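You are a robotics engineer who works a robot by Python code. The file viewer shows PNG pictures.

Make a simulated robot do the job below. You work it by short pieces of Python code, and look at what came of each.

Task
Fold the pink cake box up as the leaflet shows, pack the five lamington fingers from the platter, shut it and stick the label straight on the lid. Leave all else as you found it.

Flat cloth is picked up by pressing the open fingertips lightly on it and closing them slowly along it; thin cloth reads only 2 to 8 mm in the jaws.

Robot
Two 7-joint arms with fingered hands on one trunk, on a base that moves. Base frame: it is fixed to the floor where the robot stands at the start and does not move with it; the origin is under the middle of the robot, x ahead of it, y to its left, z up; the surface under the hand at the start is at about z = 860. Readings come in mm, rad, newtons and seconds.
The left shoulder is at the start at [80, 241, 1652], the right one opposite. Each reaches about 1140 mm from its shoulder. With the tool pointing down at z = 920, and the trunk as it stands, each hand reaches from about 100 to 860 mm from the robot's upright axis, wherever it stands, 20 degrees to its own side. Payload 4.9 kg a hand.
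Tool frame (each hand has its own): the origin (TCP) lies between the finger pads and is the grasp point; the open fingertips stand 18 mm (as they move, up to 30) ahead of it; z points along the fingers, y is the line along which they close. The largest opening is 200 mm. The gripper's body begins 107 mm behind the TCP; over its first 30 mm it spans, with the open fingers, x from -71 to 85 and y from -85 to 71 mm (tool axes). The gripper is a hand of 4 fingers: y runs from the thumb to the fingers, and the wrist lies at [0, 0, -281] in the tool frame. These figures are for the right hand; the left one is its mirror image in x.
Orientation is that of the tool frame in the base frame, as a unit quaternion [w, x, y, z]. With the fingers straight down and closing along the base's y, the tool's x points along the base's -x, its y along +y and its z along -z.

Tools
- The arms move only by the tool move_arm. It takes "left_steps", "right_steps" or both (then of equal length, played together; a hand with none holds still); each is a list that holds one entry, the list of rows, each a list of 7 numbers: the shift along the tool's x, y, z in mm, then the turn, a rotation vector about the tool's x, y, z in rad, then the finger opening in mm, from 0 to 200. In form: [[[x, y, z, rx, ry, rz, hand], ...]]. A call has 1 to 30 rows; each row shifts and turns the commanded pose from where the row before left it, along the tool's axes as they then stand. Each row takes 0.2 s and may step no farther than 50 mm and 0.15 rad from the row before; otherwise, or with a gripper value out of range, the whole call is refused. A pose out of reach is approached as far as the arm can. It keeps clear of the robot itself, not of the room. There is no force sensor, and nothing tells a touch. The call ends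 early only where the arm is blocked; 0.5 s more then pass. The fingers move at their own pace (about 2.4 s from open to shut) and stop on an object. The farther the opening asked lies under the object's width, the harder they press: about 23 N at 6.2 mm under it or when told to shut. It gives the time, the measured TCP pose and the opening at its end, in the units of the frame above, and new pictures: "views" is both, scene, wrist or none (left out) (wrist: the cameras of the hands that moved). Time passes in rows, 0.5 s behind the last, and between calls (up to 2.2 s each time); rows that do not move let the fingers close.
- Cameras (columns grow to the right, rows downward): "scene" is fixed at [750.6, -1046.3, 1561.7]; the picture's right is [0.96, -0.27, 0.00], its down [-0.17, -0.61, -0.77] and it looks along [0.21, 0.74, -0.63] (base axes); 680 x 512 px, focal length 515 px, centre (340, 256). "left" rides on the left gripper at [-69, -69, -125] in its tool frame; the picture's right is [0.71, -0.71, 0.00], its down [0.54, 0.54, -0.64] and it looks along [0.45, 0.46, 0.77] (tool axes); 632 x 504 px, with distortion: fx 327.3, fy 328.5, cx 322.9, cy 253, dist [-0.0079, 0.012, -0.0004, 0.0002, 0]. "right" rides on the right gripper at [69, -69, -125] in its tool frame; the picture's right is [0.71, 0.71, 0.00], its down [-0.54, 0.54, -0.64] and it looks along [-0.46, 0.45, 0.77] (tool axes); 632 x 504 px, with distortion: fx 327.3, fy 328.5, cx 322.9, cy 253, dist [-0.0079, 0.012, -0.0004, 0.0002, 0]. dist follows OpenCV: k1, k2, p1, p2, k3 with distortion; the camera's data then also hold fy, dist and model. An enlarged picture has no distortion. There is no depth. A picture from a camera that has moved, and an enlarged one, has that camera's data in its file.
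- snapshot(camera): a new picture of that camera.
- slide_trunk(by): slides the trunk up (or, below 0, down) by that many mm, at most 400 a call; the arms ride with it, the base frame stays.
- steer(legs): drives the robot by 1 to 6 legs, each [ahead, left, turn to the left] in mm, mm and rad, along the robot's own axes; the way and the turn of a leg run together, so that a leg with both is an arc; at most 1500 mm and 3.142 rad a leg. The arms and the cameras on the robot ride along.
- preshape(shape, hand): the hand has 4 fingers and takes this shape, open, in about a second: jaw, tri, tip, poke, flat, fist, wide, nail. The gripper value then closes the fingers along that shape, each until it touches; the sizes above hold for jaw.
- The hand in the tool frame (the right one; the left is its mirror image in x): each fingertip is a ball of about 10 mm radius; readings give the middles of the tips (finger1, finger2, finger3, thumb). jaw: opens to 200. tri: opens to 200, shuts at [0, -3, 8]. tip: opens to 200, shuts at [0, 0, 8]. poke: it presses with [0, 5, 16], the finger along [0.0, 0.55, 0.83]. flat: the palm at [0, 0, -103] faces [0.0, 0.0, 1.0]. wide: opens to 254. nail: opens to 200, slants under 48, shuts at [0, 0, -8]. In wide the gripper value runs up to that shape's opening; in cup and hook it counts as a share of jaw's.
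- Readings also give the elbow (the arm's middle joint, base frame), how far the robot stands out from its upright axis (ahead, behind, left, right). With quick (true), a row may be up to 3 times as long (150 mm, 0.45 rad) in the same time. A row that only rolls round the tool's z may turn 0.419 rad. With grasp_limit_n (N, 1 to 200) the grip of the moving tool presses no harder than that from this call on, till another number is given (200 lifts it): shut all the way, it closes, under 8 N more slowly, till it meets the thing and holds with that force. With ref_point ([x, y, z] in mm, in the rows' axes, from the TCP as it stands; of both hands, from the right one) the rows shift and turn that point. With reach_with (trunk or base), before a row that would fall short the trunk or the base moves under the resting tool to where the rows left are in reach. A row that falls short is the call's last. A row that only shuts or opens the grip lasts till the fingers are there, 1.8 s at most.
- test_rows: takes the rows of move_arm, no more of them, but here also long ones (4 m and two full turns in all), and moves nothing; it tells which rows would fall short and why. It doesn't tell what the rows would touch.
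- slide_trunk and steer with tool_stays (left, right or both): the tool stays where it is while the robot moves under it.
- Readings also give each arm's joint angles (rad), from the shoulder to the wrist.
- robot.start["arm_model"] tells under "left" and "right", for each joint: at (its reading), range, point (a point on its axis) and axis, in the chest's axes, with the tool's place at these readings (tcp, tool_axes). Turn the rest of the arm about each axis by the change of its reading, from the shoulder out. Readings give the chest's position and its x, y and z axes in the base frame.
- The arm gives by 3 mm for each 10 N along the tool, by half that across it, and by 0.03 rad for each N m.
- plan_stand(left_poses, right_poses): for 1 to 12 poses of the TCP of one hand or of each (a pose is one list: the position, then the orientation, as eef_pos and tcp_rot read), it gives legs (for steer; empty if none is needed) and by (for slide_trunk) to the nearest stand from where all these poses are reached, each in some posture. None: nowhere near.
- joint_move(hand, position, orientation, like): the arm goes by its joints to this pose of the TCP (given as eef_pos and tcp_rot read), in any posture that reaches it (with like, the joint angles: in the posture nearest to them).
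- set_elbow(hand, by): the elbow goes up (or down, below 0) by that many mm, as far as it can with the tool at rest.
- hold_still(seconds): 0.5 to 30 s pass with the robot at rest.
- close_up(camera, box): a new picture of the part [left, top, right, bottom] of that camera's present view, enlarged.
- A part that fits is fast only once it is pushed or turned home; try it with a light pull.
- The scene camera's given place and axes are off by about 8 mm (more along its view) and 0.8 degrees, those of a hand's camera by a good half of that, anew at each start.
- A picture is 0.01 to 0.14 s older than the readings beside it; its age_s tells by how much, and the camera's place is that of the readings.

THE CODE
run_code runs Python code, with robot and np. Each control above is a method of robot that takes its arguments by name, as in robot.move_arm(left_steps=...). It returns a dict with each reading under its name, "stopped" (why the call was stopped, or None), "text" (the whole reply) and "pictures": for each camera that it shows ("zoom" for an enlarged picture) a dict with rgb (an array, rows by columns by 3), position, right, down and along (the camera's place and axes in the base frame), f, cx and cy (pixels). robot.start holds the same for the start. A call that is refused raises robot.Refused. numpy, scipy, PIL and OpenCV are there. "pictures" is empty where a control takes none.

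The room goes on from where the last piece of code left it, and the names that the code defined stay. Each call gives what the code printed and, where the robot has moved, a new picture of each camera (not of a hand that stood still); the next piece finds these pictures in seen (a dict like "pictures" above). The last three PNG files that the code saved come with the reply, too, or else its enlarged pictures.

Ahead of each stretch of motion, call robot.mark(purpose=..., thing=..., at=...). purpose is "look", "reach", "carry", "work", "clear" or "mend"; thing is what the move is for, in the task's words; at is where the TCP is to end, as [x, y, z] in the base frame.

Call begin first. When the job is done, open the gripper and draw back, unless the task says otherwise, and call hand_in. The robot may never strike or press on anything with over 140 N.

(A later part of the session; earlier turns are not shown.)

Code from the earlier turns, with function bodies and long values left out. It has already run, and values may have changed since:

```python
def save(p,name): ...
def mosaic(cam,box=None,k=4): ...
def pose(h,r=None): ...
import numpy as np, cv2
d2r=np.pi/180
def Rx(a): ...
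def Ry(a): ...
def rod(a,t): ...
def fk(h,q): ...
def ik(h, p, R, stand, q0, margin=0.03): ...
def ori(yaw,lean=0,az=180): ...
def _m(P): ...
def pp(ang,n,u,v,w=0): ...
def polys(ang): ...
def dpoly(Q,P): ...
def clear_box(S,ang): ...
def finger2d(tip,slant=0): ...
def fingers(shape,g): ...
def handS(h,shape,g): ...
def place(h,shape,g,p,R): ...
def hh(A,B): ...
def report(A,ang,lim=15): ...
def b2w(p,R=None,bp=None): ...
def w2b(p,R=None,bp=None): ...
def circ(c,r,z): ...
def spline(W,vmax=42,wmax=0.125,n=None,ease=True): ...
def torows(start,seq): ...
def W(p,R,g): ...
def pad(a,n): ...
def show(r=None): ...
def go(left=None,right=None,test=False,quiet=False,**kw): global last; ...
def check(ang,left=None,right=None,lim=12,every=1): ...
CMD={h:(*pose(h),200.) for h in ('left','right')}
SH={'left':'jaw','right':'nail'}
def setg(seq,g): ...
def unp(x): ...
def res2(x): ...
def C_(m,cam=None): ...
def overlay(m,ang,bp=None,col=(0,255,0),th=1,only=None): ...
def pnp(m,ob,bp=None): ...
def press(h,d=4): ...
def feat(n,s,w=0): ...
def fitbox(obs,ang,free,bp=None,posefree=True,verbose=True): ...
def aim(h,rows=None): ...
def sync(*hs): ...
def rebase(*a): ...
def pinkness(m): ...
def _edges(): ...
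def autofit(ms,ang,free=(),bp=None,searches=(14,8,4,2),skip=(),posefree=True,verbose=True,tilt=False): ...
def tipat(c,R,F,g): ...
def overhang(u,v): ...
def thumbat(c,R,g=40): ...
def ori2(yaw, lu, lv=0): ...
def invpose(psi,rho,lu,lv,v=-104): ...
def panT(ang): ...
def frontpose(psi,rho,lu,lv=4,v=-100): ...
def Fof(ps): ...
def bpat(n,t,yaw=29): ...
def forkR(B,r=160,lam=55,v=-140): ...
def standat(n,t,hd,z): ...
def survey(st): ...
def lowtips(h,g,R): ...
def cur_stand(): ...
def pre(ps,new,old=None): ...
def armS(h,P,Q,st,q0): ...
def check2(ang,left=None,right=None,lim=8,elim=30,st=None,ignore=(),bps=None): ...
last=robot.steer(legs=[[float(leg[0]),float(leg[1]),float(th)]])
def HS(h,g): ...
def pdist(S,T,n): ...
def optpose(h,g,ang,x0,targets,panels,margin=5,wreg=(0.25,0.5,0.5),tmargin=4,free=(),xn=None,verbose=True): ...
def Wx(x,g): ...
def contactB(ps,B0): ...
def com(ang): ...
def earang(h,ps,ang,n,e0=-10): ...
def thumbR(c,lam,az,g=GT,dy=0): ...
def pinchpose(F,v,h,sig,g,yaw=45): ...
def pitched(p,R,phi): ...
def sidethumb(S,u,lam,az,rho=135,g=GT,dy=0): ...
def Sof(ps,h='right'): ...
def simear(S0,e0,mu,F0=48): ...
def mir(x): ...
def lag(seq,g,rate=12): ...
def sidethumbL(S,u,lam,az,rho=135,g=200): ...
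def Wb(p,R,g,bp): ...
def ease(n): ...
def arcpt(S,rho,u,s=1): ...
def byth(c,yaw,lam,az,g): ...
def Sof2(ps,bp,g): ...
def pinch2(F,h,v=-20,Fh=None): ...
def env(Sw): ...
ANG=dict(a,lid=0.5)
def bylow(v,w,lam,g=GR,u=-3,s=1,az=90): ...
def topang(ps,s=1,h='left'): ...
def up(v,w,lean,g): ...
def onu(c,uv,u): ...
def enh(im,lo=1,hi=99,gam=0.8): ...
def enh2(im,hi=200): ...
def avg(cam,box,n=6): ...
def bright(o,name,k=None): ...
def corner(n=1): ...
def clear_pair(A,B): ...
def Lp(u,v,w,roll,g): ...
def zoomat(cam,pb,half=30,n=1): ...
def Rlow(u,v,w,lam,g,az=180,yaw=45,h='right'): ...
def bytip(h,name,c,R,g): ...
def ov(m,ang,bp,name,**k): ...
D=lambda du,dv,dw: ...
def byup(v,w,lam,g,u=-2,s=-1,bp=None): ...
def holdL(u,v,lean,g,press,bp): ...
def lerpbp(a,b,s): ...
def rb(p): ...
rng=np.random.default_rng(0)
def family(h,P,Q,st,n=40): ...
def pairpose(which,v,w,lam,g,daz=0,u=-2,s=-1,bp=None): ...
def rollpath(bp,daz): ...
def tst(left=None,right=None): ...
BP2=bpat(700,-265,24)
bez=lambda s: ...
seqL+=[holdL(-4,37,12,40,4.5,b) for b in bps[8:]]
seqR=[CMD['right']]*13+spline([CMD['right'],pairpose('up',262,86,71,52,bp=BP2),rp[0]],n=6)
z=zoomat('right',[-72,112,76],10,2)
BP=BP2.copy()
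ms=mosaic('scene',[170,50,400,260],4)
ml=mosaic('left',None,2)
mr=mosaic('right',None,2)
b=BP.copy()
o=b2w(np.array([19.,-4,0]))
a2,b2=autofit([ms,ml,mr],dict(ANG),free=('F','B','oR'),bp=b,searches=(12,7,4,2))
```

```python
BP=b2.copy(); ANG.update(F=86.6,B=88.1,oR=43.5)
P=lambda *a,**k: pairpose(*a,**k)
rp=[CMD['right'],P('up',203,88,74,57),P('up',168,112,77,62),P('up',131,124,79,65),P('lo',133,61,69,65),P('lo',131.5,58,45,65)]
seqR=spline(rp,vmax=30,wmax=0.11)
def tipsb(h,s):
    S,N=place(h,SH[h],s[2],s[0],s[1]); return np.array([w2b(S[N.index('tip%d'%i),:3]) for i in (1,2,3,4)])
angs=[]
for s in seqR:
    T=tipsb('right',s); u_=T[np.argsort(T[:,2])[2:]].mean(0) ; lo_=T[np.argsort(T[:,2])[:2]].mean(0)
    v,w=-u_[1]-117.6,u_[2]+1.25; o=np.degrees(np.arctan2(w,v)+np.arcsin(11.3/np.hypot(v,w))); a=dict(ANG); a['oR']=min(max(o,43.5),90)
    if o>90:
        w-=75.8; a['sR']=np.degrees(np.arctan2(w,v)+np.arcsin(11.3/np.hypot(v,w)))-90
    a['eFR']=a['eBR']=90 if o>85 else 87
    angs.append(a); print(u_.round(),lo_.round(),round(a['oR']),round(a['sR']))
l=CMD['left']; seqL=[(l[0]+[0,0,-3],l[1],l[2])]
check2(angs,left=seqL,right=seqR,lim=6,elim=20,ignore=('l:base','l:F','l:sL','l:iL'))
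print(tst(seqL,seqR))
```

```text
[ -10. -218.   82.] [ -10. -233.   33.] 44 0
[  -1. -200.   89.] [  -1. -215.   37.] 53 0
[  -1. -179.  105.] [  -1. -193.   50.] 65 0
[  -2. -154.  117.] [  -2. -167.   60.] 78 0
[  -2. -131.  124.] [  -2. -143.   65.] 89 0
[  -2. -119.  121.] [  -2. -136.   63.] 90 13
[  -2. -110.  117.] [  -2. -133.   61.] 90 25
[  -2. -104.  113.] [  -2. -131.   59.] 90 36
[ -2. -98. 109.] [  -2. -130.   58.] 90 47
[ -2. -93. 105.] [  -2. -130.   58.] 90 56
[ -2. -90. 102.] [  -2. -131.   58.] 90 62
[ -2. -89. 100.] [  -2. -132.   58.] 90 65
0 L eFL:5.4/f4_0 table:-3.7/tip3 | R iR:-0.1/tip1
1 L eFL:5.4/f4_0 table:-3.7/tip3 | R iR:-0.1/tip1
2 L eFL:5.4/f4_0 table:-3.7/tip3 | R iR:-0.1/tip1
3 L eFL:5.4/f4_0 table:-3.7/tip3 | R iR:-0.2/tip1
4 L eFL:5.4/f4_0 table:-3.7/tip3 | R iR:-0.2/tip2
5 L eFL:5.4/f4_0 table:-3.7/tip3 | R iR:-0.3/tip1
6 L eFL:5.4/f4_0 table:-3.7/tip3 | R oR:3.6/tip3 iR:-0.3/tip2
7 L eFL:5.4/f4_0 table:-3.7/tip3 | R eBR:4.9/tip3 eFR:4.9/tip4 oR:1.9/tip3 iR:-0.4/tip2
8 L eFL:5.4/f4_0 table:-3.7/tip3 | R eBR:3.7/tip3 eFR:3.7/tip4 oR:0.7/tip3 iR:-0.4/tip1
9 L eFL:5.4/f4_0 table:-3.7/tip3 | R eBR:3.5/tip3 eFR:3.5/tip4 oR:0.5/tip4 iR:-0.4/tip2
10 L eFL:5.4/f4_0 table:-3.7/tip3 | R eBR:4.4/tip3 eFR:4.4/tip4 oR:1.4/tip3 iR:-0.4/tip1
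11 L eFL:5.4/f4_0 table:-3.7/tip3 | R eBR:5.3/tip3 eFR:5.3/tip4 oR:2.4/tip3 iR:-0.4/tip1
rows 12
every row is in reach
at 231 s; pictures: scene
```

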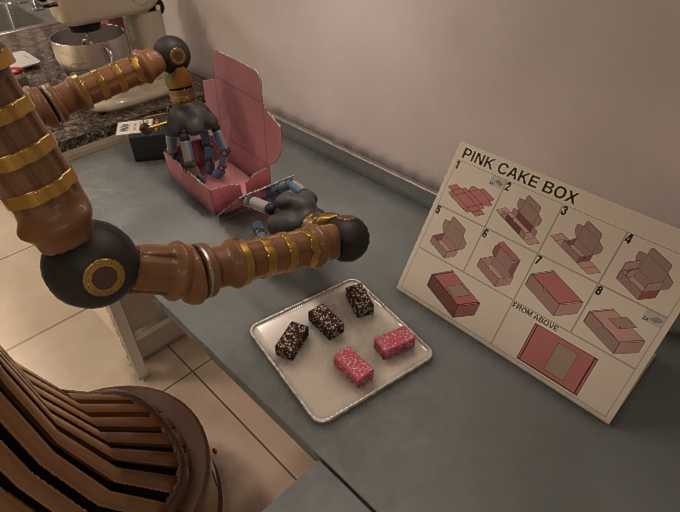

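```python
robot.mark(purpose='work',thing='right side wall of the pink cake box: raise it and roll its top over',at=seqR[-1][0].tolist())
r=go(left=seqL,right=seqR)
ANG.update(oR=90,sR=65,iR=0,eFR=90,eBR=90)
ms=mosaic('scene',[150,50,360,240],4); ov(ms,ANG,BP,'a.png')
z=zoomat('right',[-72,-110,75],70); save(z,'b.png')
```

```text
TEXT ["left joints allow a turn about the tool's z of: [2.269, -3.665]", "right joints allow a turn about the tool's z of: [3.491, -2.618]"]
left box [-17.3  42.3  25.2] err [0.2 1.4 8.2] rot [0.19 0.7  0.14] g 40.0 q [0.192, 0.077, -0.311, 1.655, 0.229, -1.726, -0.731]
   tips [[-29.5, 0.0, 8.2], [-0.4, 29.9, 8.4], [29.3, -0.1, 7.2], [0.6, -28.4, 8.6]]
right box [  -1.  -115.4   86.4] err [0.7 0.9 1.5] rot [ 0.43  0.26 -0.44] g 65.2 q [-1.726, -0.19, 1.497, 1.696, 0.935, -1.4, -0.454]
   tips [[41.6, 1.2, 7.9], [-0.5, 42.7, 7.9], [-41.6, 0.4, 7.8], [0.2, -42.0, 7.2]]
t 233.3 stopped None base [309.4, -260.6, 0.525] chest [309.4, -258.1, 1581.8]
at 233 s; pictures: scene, right, a.png, b.png
```

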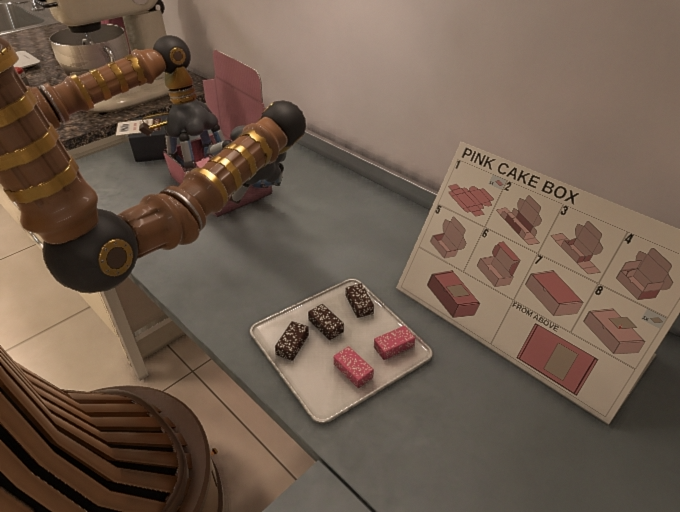

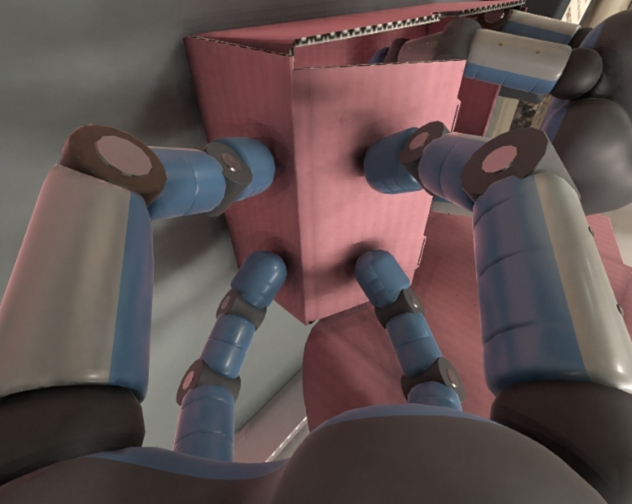

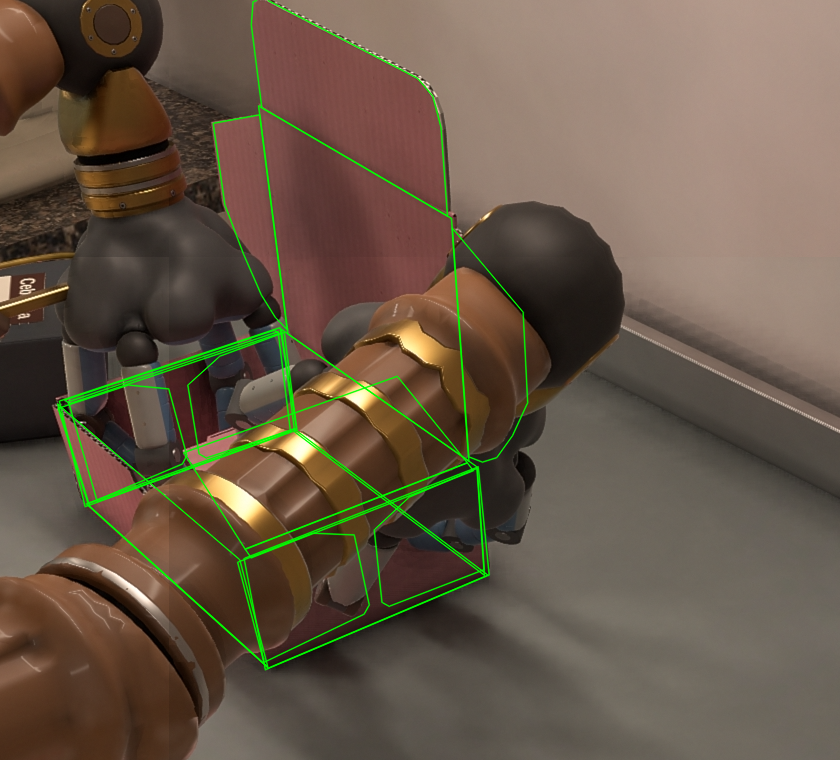

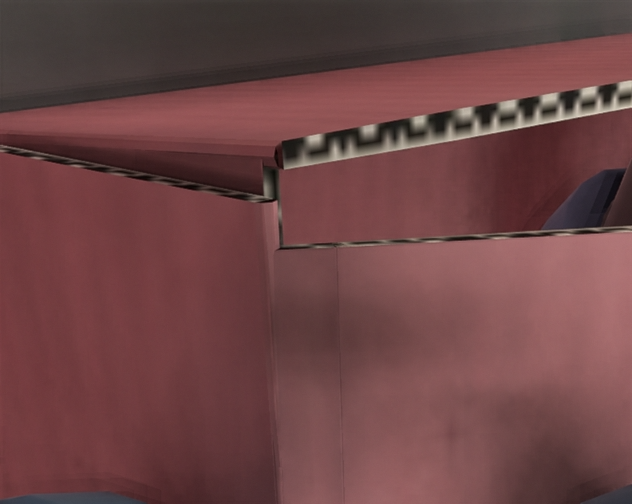

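```python
def Rp(u,v,w,roll,g): return Wb([u,-v,w],Rx(-roll)@ori(45,0,90),g,BP)
rp=[CMD['right'],P('lo',131,59,20,65),P('lo',131,54,3,63),P('lo',130.5,47,-1,50)]
seqR=spline(rp,vmax=30,wmax=0.115,ease=False)
seqR+=[P('lo',130,43,-1,38),P('lo',129.5,41,-1,27)]
seqR+=[Rp(-2,114,47,1,0),Rp(-2,115,45,1,0),Rp(-2,115,42,1,0),Rp(-2,115,39,1,0),Rp(-2,115,37,1,0)]
for s in seqR:
    T=tipsb('right',(s[0],s[1],max(s[2],16))); k=np.argsort(T[:,1]); print(w2b(s[0]).round(),round(s[2]),T[k[:2]].mean(0).round(),T[k[2:]].mean(0).round())
check2(ANG,left=[CMD['left']],right=seqR,lim=6,elim=20,ignore=('l:base','l:F','l:sL','l:iL','l:eFL','r:iR','r:sR','r:oR','r:eFR','r:eBR'))
print(tst(None,seqR))
```

```text
[  -2. -113.   84.] 65 [  -2. -131.   59.] [ -2. -85.  97.]
[  -2. -110.   83.] 65 [  -2. -131.   59.] [ -2. -81.  92.]
[  -2. -108.   80.] 65 [  -2. -131.   59.] [ -2. -78.  87.]
[  -2. -106.   78.] 65 [  -2. -131.   59.] [ -2. -75.  82.]
[  -2. -104.   75.] 65 [  -2. -131.   59.] [ -2. -74.  76.]
[  -2. -103.   71.] 64 [  -2. -131.   58.] [ -2. -72.  69.]
[  -2. -102.   66.] 63 [  -2. -131.   55.] [ -2. -72.  60.]
[  -2. -106.   55.] 50 [  -2. -130.   47.] [ -2. -81.  46.]
[  -2. -109.   51.] 38 [  -2. -130.   43.] [ -2. -89.  42.]
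[  -2. -113.   49.] 27 [  -2. -130.   41.] [ -2. -96.  40.]
[  -2. -114.   47.] 0 [  -2. -127.   39.] [  -2. -101.   39.]
[  -2. -115.   45.] 0 [  -2. -128.   37.] [  -2. -102.   37.]
[  -2. -115.   42.] 0 [  -2. -128.   34.] [  -2. -102.   34.]
[  -2. -115.   39.] 0 [  -2. -128.   31.] [  -2. -102.   31.]
[  -2. -115.   37.] 0 [  -2. -128.   29.] [  -2. -102.   29.]
0 L table:-3.7/tip3
1 L table:-3.7/tip3 | R ik:7
2 L table:-3.7/tip3 | R ik:15
3 L table:-3.7/tip3 | R ik:23
4 L table:-3.7/tip3
5 L table:-3.7/tip3
6 L table:-3.7/tip3
7 L table:-3.7/tip3
8 L table:-3.7/tip3
9 L table:-3.7/tip3
10 L table:-3.7/tip3
11 L table:-3.7/tip3
12 L table:-3.7/tip3
13 L table:-3.7/tip3
14 L table:-3.7/tip3
rows 15
every row is in reach
at 233 s; pictures: scene
```

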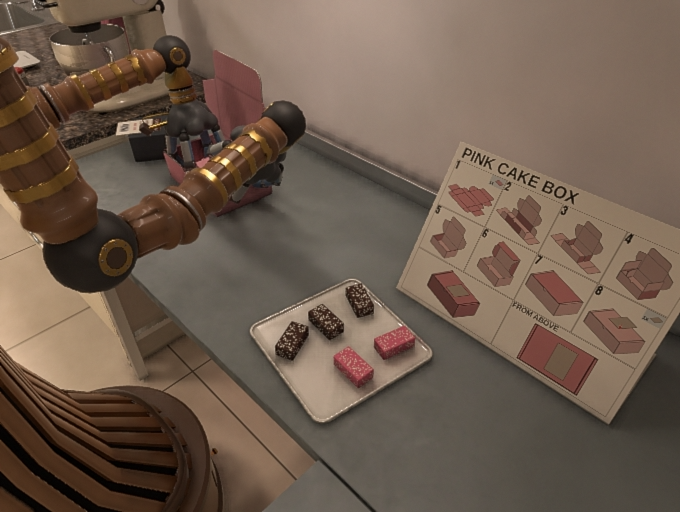

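```python
robot.mark(purpose='work',thing='right inner wall of the pink cake box: roll it down to its slots',at=seqR[-1][0].tolist())
r=go(right=seqR)
p,R=pose('right')[:2]
print([w2b(p+R@f).round(1).tolist() for f in np.array(last['right_fingertips'])])
z=zoomat('right',[-72,-113,76],24,2); bright(z,'a.png')
z2=zoomat('right',[72,-113,76],18,2); bright(z2,'b.png')
z3=zoomat('left',[-40,-108,0],26,2); bright(z3,'c.png')
```

```text
TEXT ['right hand out of reach, approached as far as the arm can: row 2 (row 2: joint 1 at its end (1 is at the shoulder); short by 3.0 mm and 0.087 rad)', "right joints allow a turn about the tool's z of: [3.316, -2.618]"]
left box [-17.   41.8  25.1] err [0.7 1.1 8.1] rot [0.32 0.52 0.26] g 41.0 q [0.192, 0.077, -0.311, 1.655, 0.229, -1.724, -0.731]
   tips [[-29.5, 0.0, 8.2], [-0.4, 29.9, 8.4], [29.3, -0.1, 7.2], [-0.4, -30.3, 7.9]]
right box [  -1.6 -112.4   86.1] err [-0.7  2.5 49.1] rot [35.85 16.09 -0.45] g 65.1 q [-1.841, -0.215, 1.538, 1.737, 0.819, -1.426, -0.335]
   tips [[41.4, 0.0, 8.4], [-0.1, 42.6, 7.8], [-41.6, 0.4, 7.8], [0.2, -42.0, 7.2]]
t 234.0 stopped None base [309.4, -260.7, 0.525] chest [309.8, -258.1, 1581.8]
[[-30.6, -84.0, 97.7], [28.9, -84.2, 98.6], [28.0, -130.7, 61.9], [-31.6, -130.9, 62.2]]
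at 234 s; pictures: scene, right, a.png, b.png, c.png
```

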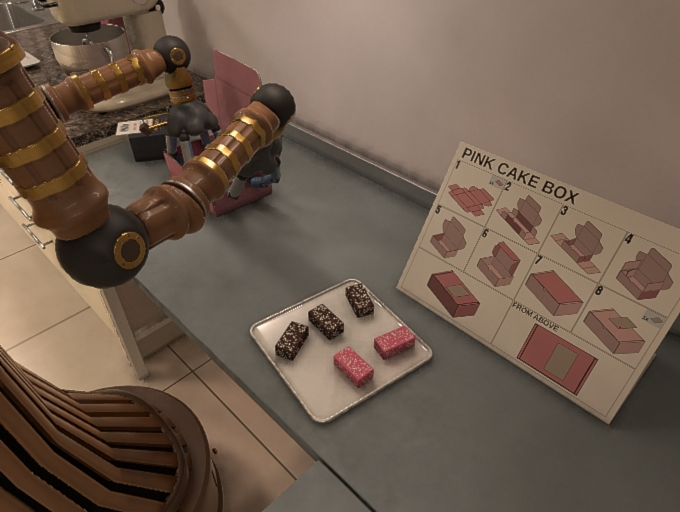

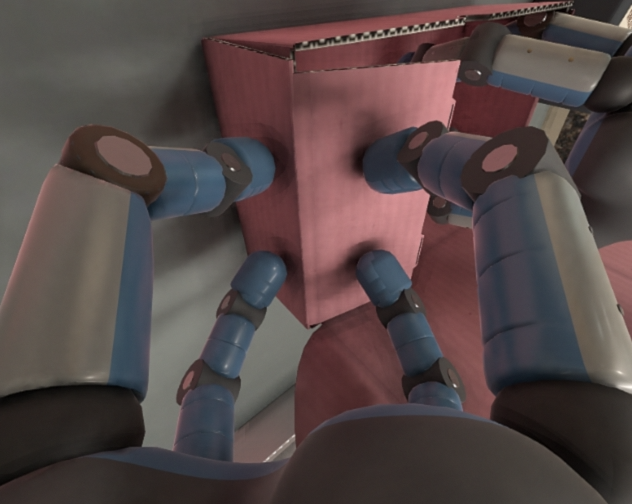

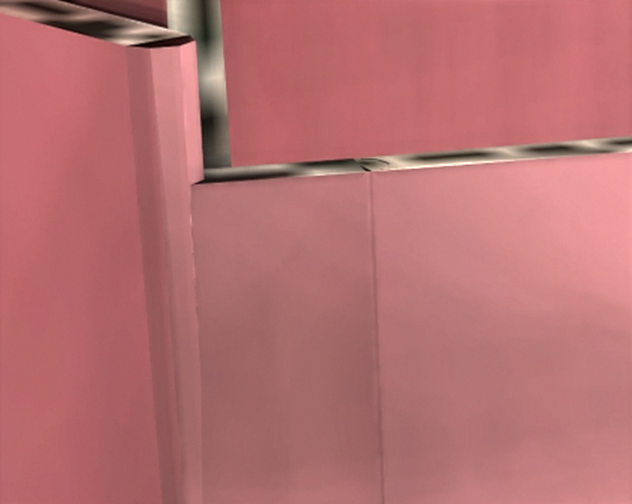

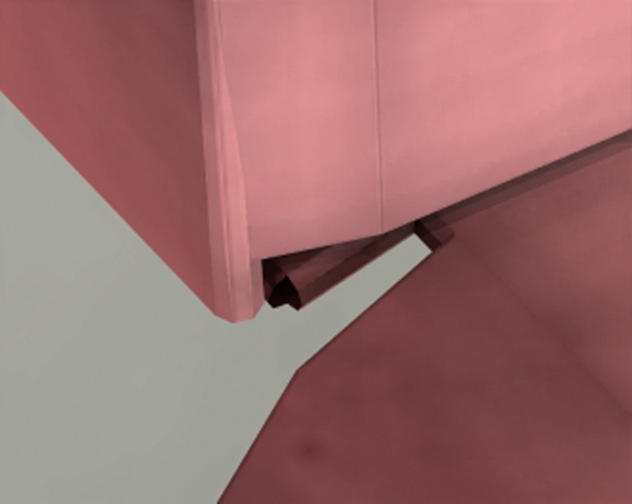

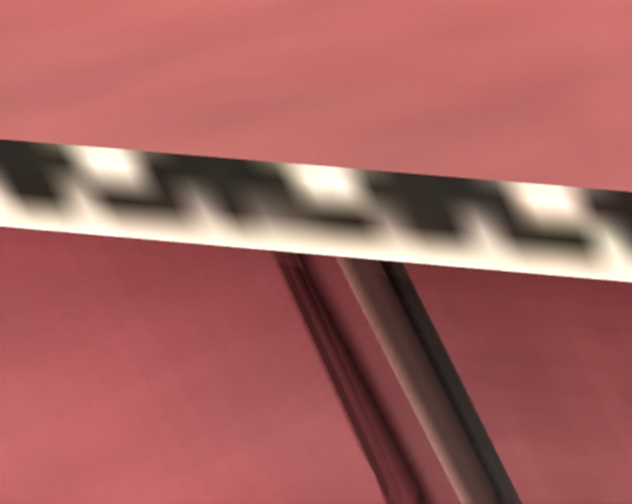

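```python
p,R=pose('right')[:2]; CMD['right']=(p,R,65)
T,r_=aim('right'); F=np.array(last['right_fingertips']); print(T-(p+F@R.T))
st=cur_stand()+(last['chest position'][2],)
def family2(h,P_,Q,st,qc,n=60,sd=0.4):
    out=[]
    for k in range(n):
        q,e,el=ik(h,P_,Q,st,np.array(qc)+rng.normal(size=7)*sd)
        if e<1.5: out.append(np.r_[rb(el),q])
    out.sort(key=lambda x:-x[1]); return out
for nm,t in (('now',CMD['right']),('end',Rp(-2,115,40,1,0))):
    print(nm)
    for x in family2('right',t[0],t[1],st,last['right_joint angles'])[::5]: print(x)
print(rb(last['right_elbow']))
```

```text
[[-1.06 -0.88 -2.61]
 [-1.38 -0.1  -2.44]
 [-0.6  -1.37 -3.76]
 [-0.41 -0.7  -4.09]]
now
[ 127.49 -148.19 1145.4    -1.52    0.22    1.6     1.73    0.46   -1.7    -0.7 ]
[ 126.11 -197.1  1137.78   -1.48    0.09    1.45    1.73    0.57   -1.63   -0.58]
[ 126.5  -207.12 1136.97   -1.44    0.07    1.39    1.73    0.59   -1.62   -0.56]
[ 126.87 -213.33 1136.59   -1.39    0.06    1.32    1.73    0.61   -1.61   -0.55]
[ 127.22 -218.11 1136.37   -1.32    0.04    1.24    1.73    0.62   -1.6    -0.54]
[ 140.3  -300.33 1141.54   -1.84   -0.17    1.57    1.73    0.78   -1.46   -0.37]
[ 140.51 -301.12 1141.68   -1.84   -0.17    1.57    1.73    0.78   -1.46   -0.37]
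[ 140.7  -301.8  1141.8    -1.84   -0.17    1.57    1.73    0.78   -1.46   -0.36]
[ 140.75 -302.   1141.84   -1.84   -0.17    1.57    1.73    0.78   -1.46   -0.36]
[ 140.89 -302.5  1141.93   -1.84   -0.17    1.57    1.73    0.79   -1.46   -0.36]
[ 141.05 -303.08 1142.04   -1.84   -0.17    1.57    1.73    0.79   -1.45   -0.36]
[ 141.23 -303.77 1142.16   -1.84   -0.17    1.57    1.73    0.79   -1.45   -0.36]
end
[ 144.87  -49.13 1181.18   -1.45    0.44    1.38    1.58   -0.45   -1.67   -0.64]
[ 148.09  -74.73 1170.5    -1.41    0.37    1.27    1.58   -0.37   -1.7    -0.57]
[ 151.06  -90.88 1164.88   -1.37    0.33    1.18    1.58   -0.33   -1.71   -0.53]
[ 152.14  -95.99 1163.28   -1.35    0.32    1.15    1.58   -0.31   -1.72   -0.51]
[ 152.68  -98.41 1162.55   -1.34    0.31    1.14    1.58   -0.3    -1.72   -0.51]
[ 153.12 -100.35 1161.98   -1.33    0.31    1.13    1.58   -0.3    -1.72   -0.5 ]
[ 154.17 -104.81 1160.71   -1.32    0.3     1.1     1.58   -0.28   -1.72   -0.49]
[ 155.08 -108.43 1159.73   -1.3     0.29    1.07    1.58   -0.27   -1.73   -0.48]
[ 158.42 -120.92 1156.65   -1.24    0.26    0.98    1.58   -0.23   -1.74   -0.44]
[ 159.98 -126.23 1155.49   -1.21    0.25    0.93    1.58   -0.22   -1.74   -0.43]
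[ 162.26 -133.66 1154.02   -1.16    0.23    0.86    1.58   -0.19   -1.74   -0.41]
[ 164.48 -140.42 1152.83   -1.1     0.22    0.79    1.58   -0.17   -1.75   -0.39]
[ 141.66 -313.87 1144.7 ]
at 234 s; pictures: scene
```

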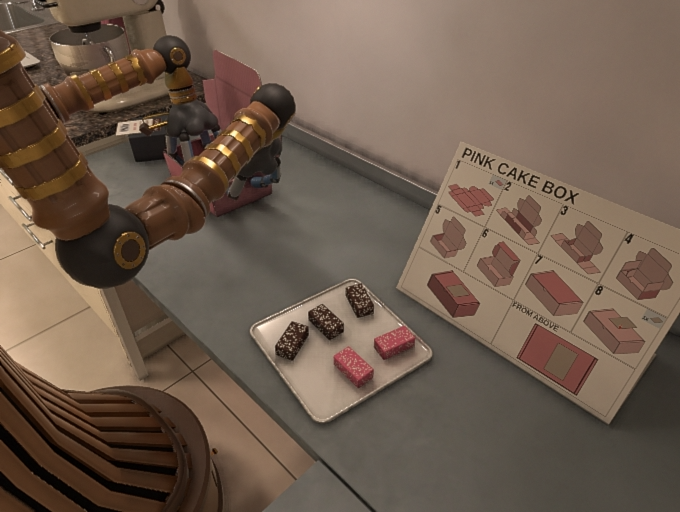

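```python
CMD['right']=(p+np.array([-0.8,-0.7,-2.5]),R,65)
rp=[CMD['right'],P('lo',131,59,20,65),P('lo',131,54,3,63),P('lo',130.5,47,-1,50),Rp(-2,115,40,1,0)]
for dz in (0,-40,-80,-120):
    st=cur_stand()+(last['chest position'][2]+dz,)
    print('dz',dz)
    for t in rp:
        fam=[x for x in family2('right',t[0],t[1],st,[-1.5,-0.3,1.4,1.9,0.7,-1.4,-0.3],n=30,sd=0.3) if x[4]<0]
        print('  ',len(fam),[x[[1,3,4,8]].round(2).tolist() for x in fam[::max(1,len(fam)//4)]])
    fam=family2('left',CMD['left'][0],CMD['left'][1],st,last['left_joint angles'],n=6,sd=0.1); print('   L',fam[0] if fam else None)
```

```text
dz 0
   16 [[-285.29, -1.84, -0.13, -1.48], [-316.55, -1.84, -0.21, -1.42], [-317.17, -1.84, -0.21, -1.42], [-318.16, -1.84, -0.21, -1.42]]
   0 []
   0 []
   0 []
   0 []
   L [ 151.88  245.95 1138.95    0.3     0.07   -0.42    1.64    0.24   -1.7    -0.74]
dz -40
   0 []
   0 []
   0 []
   0 []
   0 []
   L [ 155.16  245.78 1099.5     0.27    0.08   -0.38    1.73    0.24   -1.79   -0.72]
dz -80
   0 []
   0 []
   0 []
   0 []
   0 []
   L [ 162.29  246.81 1060.79    0.25    0.09   -0.36    1.8     0.25   -1.88   -0.7 ]
dz -120
   0 []
   0 []
   0 []
   0 []
   0 []
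   L [ 173.57  251.96 1023.16    0.29    0.12   -0.42    1.88    0.28   -1.97   -0.66]
at 234 s; pictures: none, as the robot has not moved
```

```python
for dz in (40,80,120):
    st=cur_stand()+(last['chest position'][2]+dz,)
    print('dz',dz)
    for t in rp:
        fam=[x for x in family2('right',t[0],t[1],st,[-1.5,-0.3,1.4,1.6,0.7,-1.4,-0.3],n=30,sd=0.3)]
        print('  ',len(fam),[x[[1,3,4,6,8]].round(2).tolist() for x in fam[::max(1,len(fam)//5)]])
    fam=family2('left',CMD['left'][0],CMD['left'][1],st,last['left_joint angles'],n=6,sd=0.1); print('   L',fam[0] if fam else None)
s=spline(rp,vmax=30,wmax=0.115); print(tst(None,s))
```

```text
dz 40
   30 [[-176.56, -1.54, 0.15, 1.63, -1.58], [-217.3, -1.44, 0.05, 1.63, -1.52], [-220.89, -1.39, 0.04, 1.63, -1.52], [-227.4, -1.19, 0.02, 1.63, -1.51], [-317.58, -1.84, -0.21, 1.63, -1.34]]
   30 [[-142.31, -1.42, 0.21, 1.65, -1.64], [-148.97, -1.4, 0.2, 1.65, -1.63], [-159.66, -1.36, 0.17, 1.65, -1.63], [-170.89, -1.29, 0.15, 1.65, -1.62], [-176.25, -1.25, 0.13, 1.65, -1.62]]
   30 [[-87.13, -1.39, 0.34, 1.55, -1.65], [-108.7, -1.33, 0.29, 1.55, -1.67], [-122.01, -1.26, 0.26, 1.55, -1.67], [-130.99, -1.21, 0.24, 1.55, -1.68], [-141.69, -1.13, 0.22, 1.55, -1.68]]
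   30 [[-67.18, -1.41, 0.39, 1.51, -1.63], [-95.52, -1.33, 0.32, 1.51, -1.66], [-109.82, -1.27, 0.29, 1.51, -1.67], [-115.5, -1.24, 0.28, 1.51, -1.67], [-129.64, -1.16, 0.25, 1.51, -1.68]]
   30 [[-68.54, -1.42, 0.39, 1.49, -1.59], [-100.91, -1.34, 0.31, 1.49, -1.63], [-116.84, -1.27, 0.27, 1.49, -1.64], [-126.91, -1.21, 0.25, 1.49, -1.64], [-136.13, -1.15, 0.23, 1.49, -1.65]]
   L [ 152.24  244.42 1179.      0.25    0.07   -0.37    1.54    0.23   -1.61   -0.77]
dz 80
   20 [[-186.69, -1.48, 0.12, 1.53, -1.49], [-200.74, -1.44, 0.09, 1.53, -1.47], [-208.41, -1.4, 0.07, 1.53, -1.46], [-216.64, -1.31, 0.05, 1.53, -1.45], [-221.61, -1.2, 0.04, 1.53, -1.44]]
   30 [[-135.74, -1.44, 0.23, 1.56, -1.55], [-153.01, -1.39, 0.19, 1.56, -1.54], [-160.29, -1.36, 0.17, 1.56, -1.54], [-169.84, -1.3, 0.15, 1.56, -1.53], [-182.47, -1.19, 0.12, 1.56, -1.53]]
   30 [[-66.79, -1.42, 0.4, 1.46, -1.54], [-105.97, -1.33, 0.3, 1.46, -1.57], [-115.27, -1.29, 0.28, 1.46, -1.57], [-123.23, -1.25, 0.26, 1.46, -1.58], [-133.76, -1.19, 0.24, 1.46, -1.58]]
   30 [[-87.49, -1.34, 0.35, 1.41, -1.55], [-97.33, -1.31, 0.32, 1.41, -1.56], [-107.08, -1.27, 0.3, 1.41, -1.57], [-119.16, -1.21, 0.27, 1.41, -1.58], [-128.84, -1.15, 0.25, 1.41, -1.58]]
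   30 [[-78.34, -1.37, 0.37, 1.39, -1.5], [-106.17, -1.29, 0.3, 1.39, -1.53], [-119.04, -1.23, 0.27, 1.39, -1.54], [-128.42, -1.18, 0.25, 1.39, -1.55], [-139.2, -1.1, 0.23, 1.39, -1.55]]
   L [ 157.06  246.4  1219.84    0.28    0.08   -0.41    1.43    0.24   -1.51   -0.78]
dz 120
   17 [[-173.88, -1.38, 0.16, 1.41, -1.43], [-186.65, -1.35, 0.13, 1.41, -1.41], [-193.96, -1.32, 0.11, 1.41, -1.4], [-200.19, -1.27, 0.09, 1.41, -1.39], [-204.89, -1.23, 0.08, 1.41, -1.39], [-211.75, -1.13, 0.07, 1.41, -1.38]]
   30 [[-108.14, -1.43, 0.31, 1.45, -1.46], [-144.82, -1.37, 0.21, 1.45, -1.45], [-161.17, -1.3, 0.17, 1.45, -1.44], [-166.34, -1.27, 0.16, 1.45, -1.44], [-171.07, -1.24, 0.15, 1.45, -1.44]]
   30 [[-75.36, -1.37, 0.38, 1.35, -1.44], [-109.78, -1.28, 0.3, 1.35, -1.47], [-121.35, -1.22, 0.27, 1.35, -1.48], [-126.73, -1.19, 0.26, 1.35, -1.48], [-139.07, -1.11, 0.23, 1.35, -1.49]]
   30 [[-85.0, -1.31, 0.36, 1.3, -1.45], [-98.77, -1.26, 0.33, 1.3, -1.46], [-113.06, -1.2, 0.29, 1.3, -1.47], [-118.6, -1.17, 0.28, 1.3, -1.47], [-132.41, -1.08, 0.25, 1.3, -1.48]]
   30 [[-84.99, -1.3, 0.36, 1.27, -1.41], [-106.87, -1.23, 0.31, 1.27, -1.43], [-114.5, -1.2, 0.29, 1.27, -1.43], [-121.89, -1.16, 0.27, 1.27, -1.44], [-132.41, -1.09, 0.25, 1.27, -1.45]]
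   L [ 166.59  249.89 1261.67    0.31    0.11   -0.46    1.31    0.26   -1.4    -0.79]
right hand would fall short: row 2, 3, 4, 5, 6, 7, 8 (row 2: joint 1 at its end (1 is at the shoulder); short by 3.0 mm and 0.087 rad; another posture of the arm reaches the last pose; with reach_with the robot looks for a place f
at 234 s; pictures: scene
```

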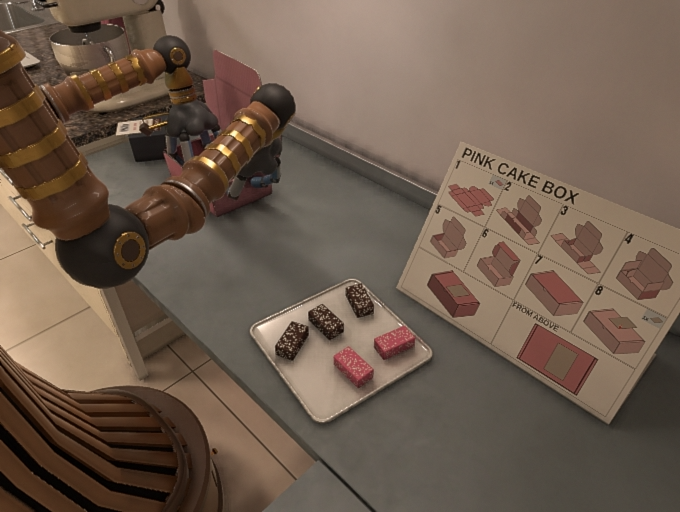

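```python
def pitchw(s,deg):
    pb,Rb=w2b(s[0],s[1]); c=pb+Rb@[0,0,8.]; D_=Ry(-deg)
    return Wb(c+D_@(pb-c),D_@Rb,s[2],BP)
print(w2b(*pitchw(Rp(0,115,40,0,0),5)[:2])[1][:,2])
def rollseq(pt):
    rp=[CMD['right'],pitchw(P('lo',131,59,30,65),pt),pitchw(P('lo',131,58,16,65),pt),pitchw(P('lo',131,54,3,63),pt*.6),pitchw(P('lo',130.5,47,-1,50),pt*.2)]
    s=spline(rp,vmax=30,wmax=0.105,ease=False)
    s+=[P('lo',130,43,-1,38),P('lo',129.5,41,-1,27)]
    s+=[Rp(-2,114,47,1,0),Rp(-2,115,45,1,0),Rp(-2,115,42,1,0),Rp(-2,115,39,1,0),Rp(-2,115,37,1,0)]
    return s
for pt in (2,3,4,5,6,8,10): print(pt,tst(None,rollseq(pt)))
```

```text
[ 0.09 -0.   -1.  ]
2 right hand would fall short: row 1, 2, 3, 4, 5, 6 (row 1: joint 1 at its end (1 is at the shoulder); short by 2.0 mm and 0.07 rad; another posture of the arm reaches the last pose; with reach_with the robot looks for a place from 
3 right hand would fall short: row 2, 3, 4, 5 (row 2: joint 1 at its end (1 is at the shoulder); short by 2.0 mm and 0.07 rad; another posture of the arm reaches the last pose; with reach_with the robot looks for a place from which 
4 every row is in reach
5 every row is in reach
6 every row is in reach
8 every row is in reach
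10 every row is in reach
at 234 s; pictures: scene
```

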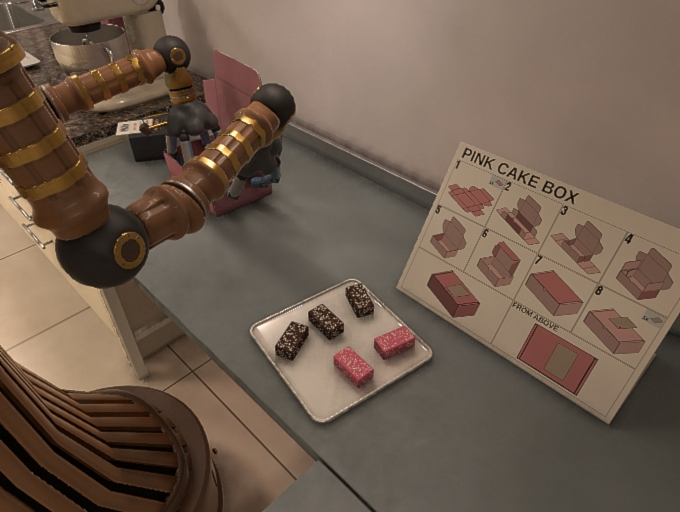

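```python
seqR=rollseq(6.5)
check2(ANG,right=seqR,lim=5,elim=20,ignore=('r:iR','r:sR','r:oR','r:eFR','r:eBR'))
robot.mark(purpose='work',thing='right inner wall of the pink cake box: roll it down to its slots',at=seqR[-1][0].tolist())
r=go(right=seqR)
p,R=pose('right')[:2]
print([w2b(p+R@f).round(1).tolist() for f in np.array(last['right_fingertips'])])
z=zoomat('right',[-72,-113,76],24,2); bright(z,'a.png')
z2=zoomat('right',[72,-113,76],18,2); bright(z2,'b.png')
z3=zoomat('left',[-40,-108,0],26,2); bright(z3,'c.png')
```

```text
rows 15
TEXT ["right joints allow a turn about the tool's z of: [4.363, -2.618]"]
left box [-17.6  41.5  25. ] err [0.3 0.6 8. ] rot [0.25 0.62 0.31] g 40.7 q [0.19, 0.077, -0.312, 1.653, 0.227, -1.726, -0.726]
   tips [[-29.5, 0.0, 8.2], [-0.4, 29.9, 8.4], [29.3, -0.1, 7.2], [-0.4, -30.3, 7.9]]
right box [  -0.9 -110.1   39.8] err [-1.1  4.9  2.8] rot [ 0.72 -0.02  0.26] g 52.3 q [-1.374, 0.333, 1.192, 1.592, -0.319, -1.705, -0.534]
   tips [[30.2, 2.0, 4.8], [2.9, 27.5, 4.2], [-24.2, -0.6, 2.8], [0.1, -25.9, 3.1]]
t 237.5 stopped None base [309.4, -260.6, 0.525] chest [308.9, -255.4, 1582.5]
[[-20.9, -87.4, 34.8], [16.4, -88.5, 35.6], [15.8, -127.5, 37.2], [-19.2, -128.4, 36.8]]
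at 238 s; pictures: scene, right, a.png, b.png, c.png
```

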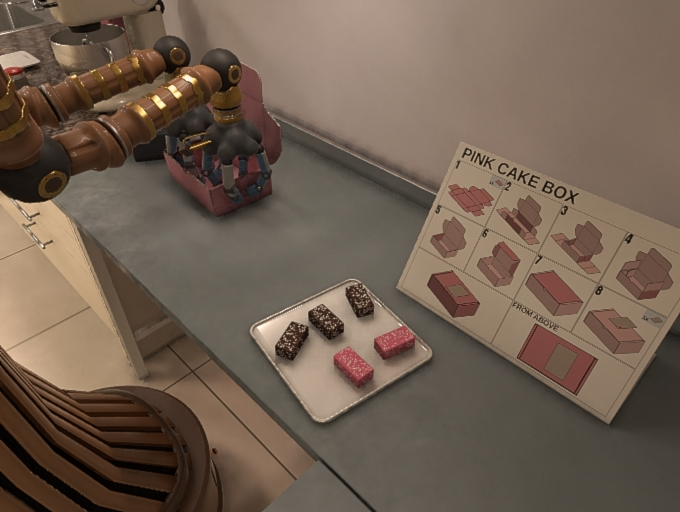

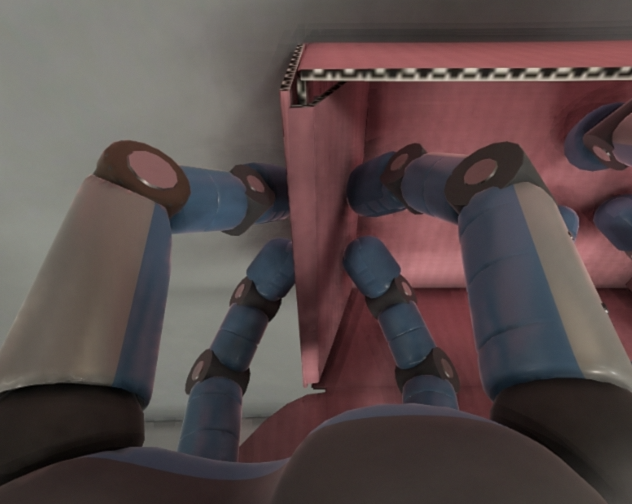

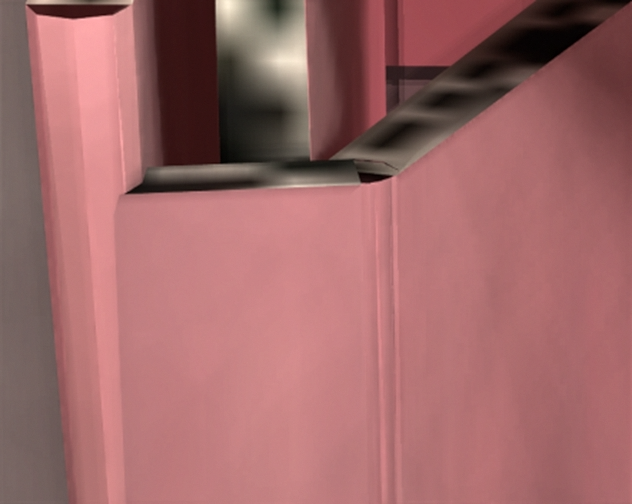

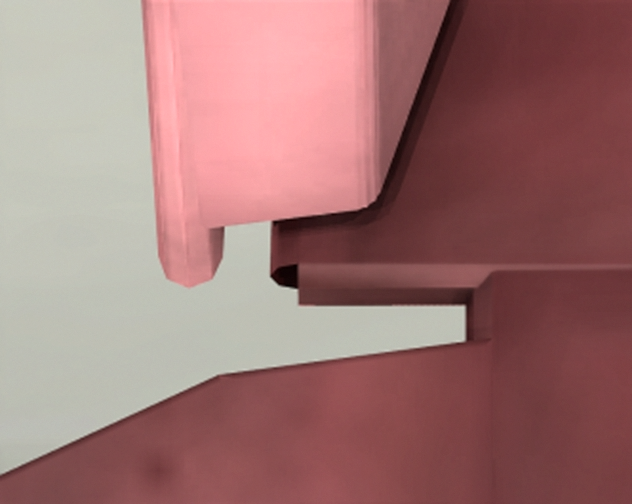

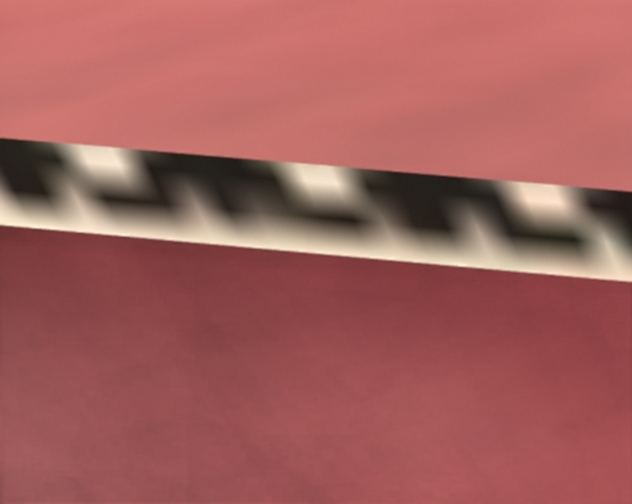

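```python
seqR=[Rp(-2,113,43,1,24),Rp(-2,113,46,1,22),Rp(-2,113,46,1,22),Rp(-2,113,38,2,22),Rp(-2,113.5,30,3,22),Rp(-2,113.5,26,4,22)]
robot.mark(purpose='work',thing='right inner wall of the pink cake box: bring its tabs to the slots',at=seqR[-1][0].tolist())
r=go(right=seqR)
p,R=pose('right')[:2]
print([w2b(p+R@f).round(1).tolist() for f in np.array(last['right_fingertips'])])
z=zoomat('right',[-50,-108,30],50,2); bright(z,'a.png')
z2=zoomat('right',[72,-113,76],18,2); bright(z2,'b.png')
z3=zoomat('left',[-25,-108,0],36,2); bright(z3,'c.png')
```

```text
TEXT ["right joints allow a turn about the tool's z of: [4.189, -2.618]"]
left box [-18.1  42.   23.8] err [-0.4  0.8  6.8] rot [ 0.26  0.58 -0.1 ] g 40.7 q [0.19, 0.079, -0.312, 1.648, 0.227, -1.723, -0.735]
   tips [[-29.5, 0.0, 8.2], [-0.4, 29.9, 8.4], [29.3, -0.1, 7.2], [-0.4, -30.3, 7.9]]
right box [  -3.9 -109.7   38.9] err [-3.2  2.7 12.9] rot [0.92 0.18 0.61] g 52.0 q [-1.365, 0.356, 1.18, 1.559, -0.386, -1.7, -0.536]
   tips [[23.2, 7.6, -0.2], [8.1, 21.4, -0.1], [-20.5, -4.5, -0.1], [-0.4, -24.1, 1.7]]
t 239.1 stopped None base [309.5, -260.7, 0.525] chest [307.0, -257.3, 1582.8]
[[-15.1, -88.1, 37.9], [5.3, -88.8, 38.0], [7.6, -127.3, 40.0], [-20.4, -127.3, 38.1]]
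at 239 s; pictures: scene, a.png, b.png, c.png
```

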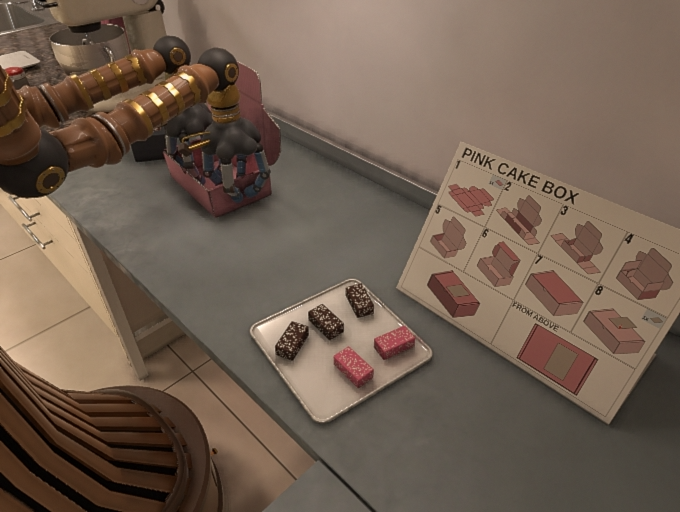

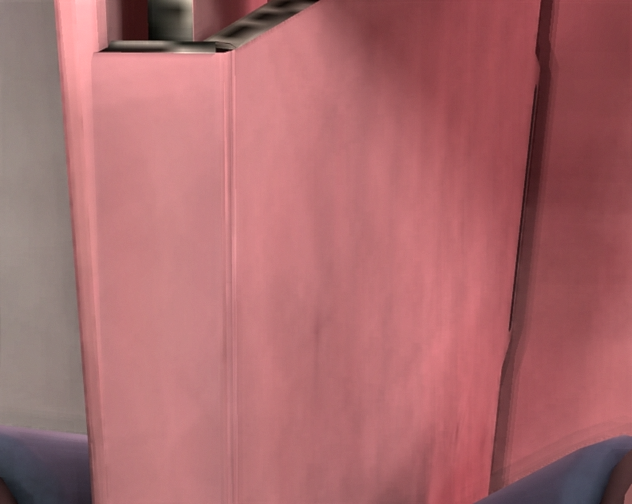

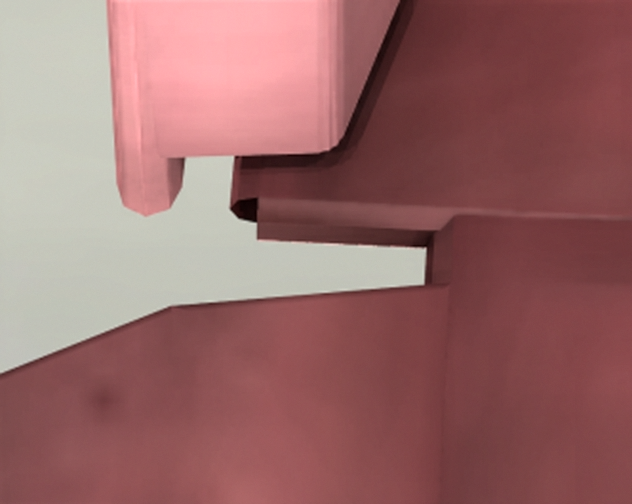

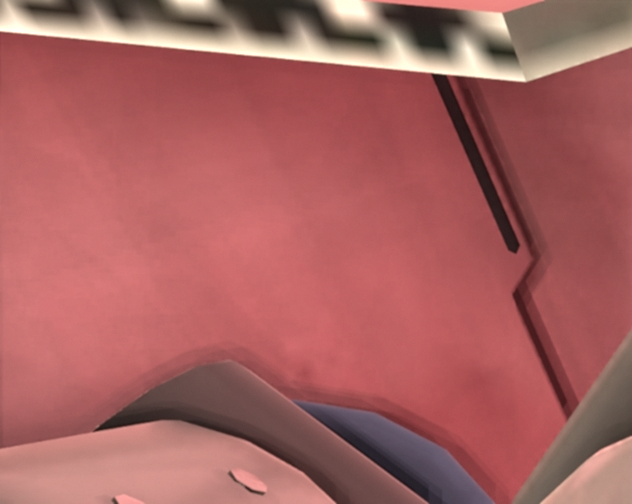

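```python
seqR=[Rp(-2,109,37,3,52),Rp(-2,105,38,2,58),Rp(-2,103,32,1,58),Rp(-2,103,26,0,57),Rp(-2,106,25,0,45),Rp(-2,110,26,0,33),Rp(-2,113,27.5,0,21),Rp(-2,114.5,28.5,0,0),Rp(-2,114.5,29,0,0),Rp(-2,114.5,29,0,0),Rp(-2,114.5,29,0,0)]
robot.mark(purpose='mend',thing='right inner wall of the pink cake box: push it out against the ears',at=seqR[-1][0].tolist())
r=go(right=seqR)
p,R=pose('right')[:2]
print([w2b(p+R@f).round(1).tolist() for f in np.array(last['right_fingertips'])])
z2=zoomat('right',[72,-113,76],18,2); bright(z2,'b.png')
z3=zoomat('left',[-25,-108,0],36,2); bright(z3,'c.png')
```

```text
TEXT ["right joints allow a turn about the tool's z of: [4.363, -2.618]"]
left box [-17.   42.5  25.5] err [0.4 1.7 8.5] rot [ 0.26  0.59 -0.  ] g 41.4 q [0.192, 0.075, -0.312, 1.658, 0.225, -1.726, -0.735]
   tips [[-29.5, 0.0, 8.2], [-0.4, 29.9, 8.4], [31.4, -1.2, 7.0], [-0.4, -30.3, 7.9]]
right box [  -1.  -113.    27.8] err [ 0.2  1.8 -1.2] rot [-0.02 -0.11  0.15] g 39.2 q [-1.375, 0.326, 1.204, 1.569, -0.309, -1.682, -0.536]
   tips [[15.4, 1.5, -0.1], [2.3, 14.4, 0.6], [-15.5, -2.9, 0.4], [-0.1, -17.4, 0.7]]
t 241.7 stopped None base [309.4, -260.7, 0.525] chest [309.8, -257.0, 1582.3]
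[[-10.9, -101.0, 27.9], [7.5, -101.1, 27.2], [7.9, -126.0, 27.5], [-13.2, -125.4, 27.1]]
at 242 s; pictures: scene, right, b.png, c.png
```

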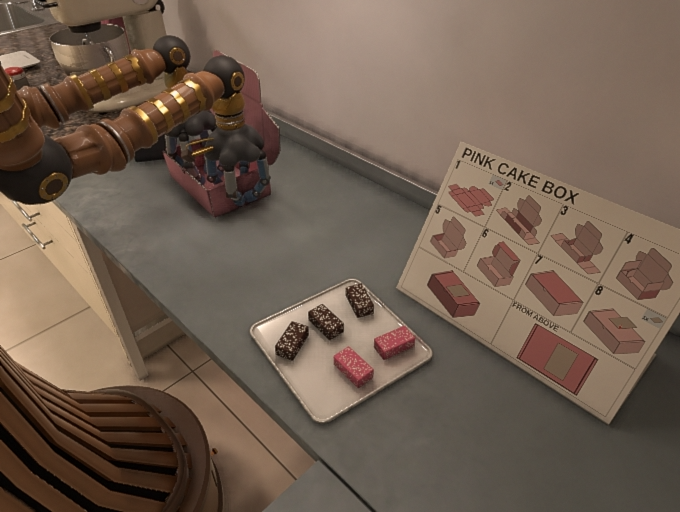

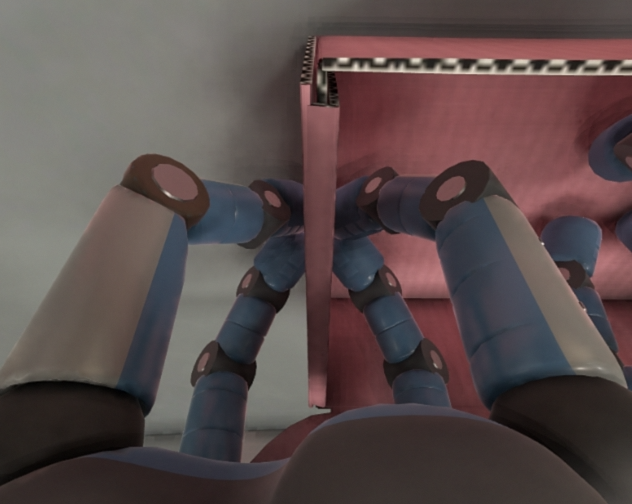

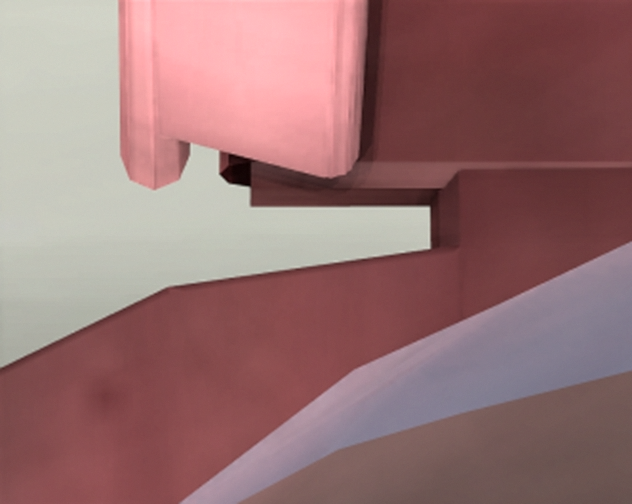

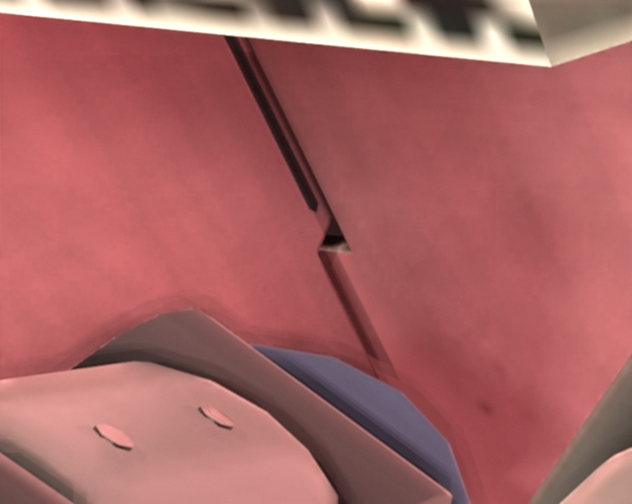

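```python
seqR=[Rp(-2,114,24,2.5,0),Rp(-2,113.7,20,5,0),Rp(-2,113.5,18,7,0),Rp(-2,113.5,18,7,0)]
print(w2b(*seqR[-1][:2])[1][:,2])
check2(ANG,left=[CMD['left']],right=seqR,lim=-50,elim=0)
robot.mark(purpose='work',thing='right inner wall of the pink cake box: press its tabs into the slots',at=seqR[-1][0].tolist())
r=go(right=seqR)
p,R=pose('right')[:2]
print([w2b(p+R@f).round(1).tolist() for f in np.array(last['right_fingertips'])])
z2=zoomat('right',[72,-113,76],18,2); bright(z2,'b.png')
z3=zoomat('left',[-25,-108,0],36,2); bright(z3,'c.png')
```

```text
[ 0.   -0.12 -0.99]
rows 4
TEXT ["right joints allow a turn about the tool's z of: [4.014, -2.618]"]
left box [-17.1  43.1  25.4] err [0.1 2.2 8.4] rot [0.68 0.61 0.11] g 40.4 q [0.192, 0.075, -0.312, 1.655, 0.222, -1.723, -0.735]
   tips [[-29.5, 0.0, 8.2], [-0.4, 29.9, 8.4], [29.7, -0.3, 8.2], [-0.4, -30.3, 7.9]]
right box [  -0.6 -112.4   25.1] err [0.9 1.6 7.1] rot [ 0.44 -0.22  0.36] g 40.6 q [-1.342, 0.36, 1.141, 1.504, -0.44, -1.681, -0.503]
   tips [[15.3, 1.9, -1.4], [2.7, 13.6, 0.0], [-14.1, -3.6, -1.0], [-0.1, -17.4, 0.7]]
t 243.0 stopped None base [309.4, -260.7, 0.525] chest [307.1, -256.6, 1583.1]
[[-10.1, -100.2, 25.0], [7.1, -100.9, 23.8], [6.9, -124.7, 27.6], [-12.7, -124.9, 25.8]]
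at 243 s; pictures: scene, right, b.png, c.png
```

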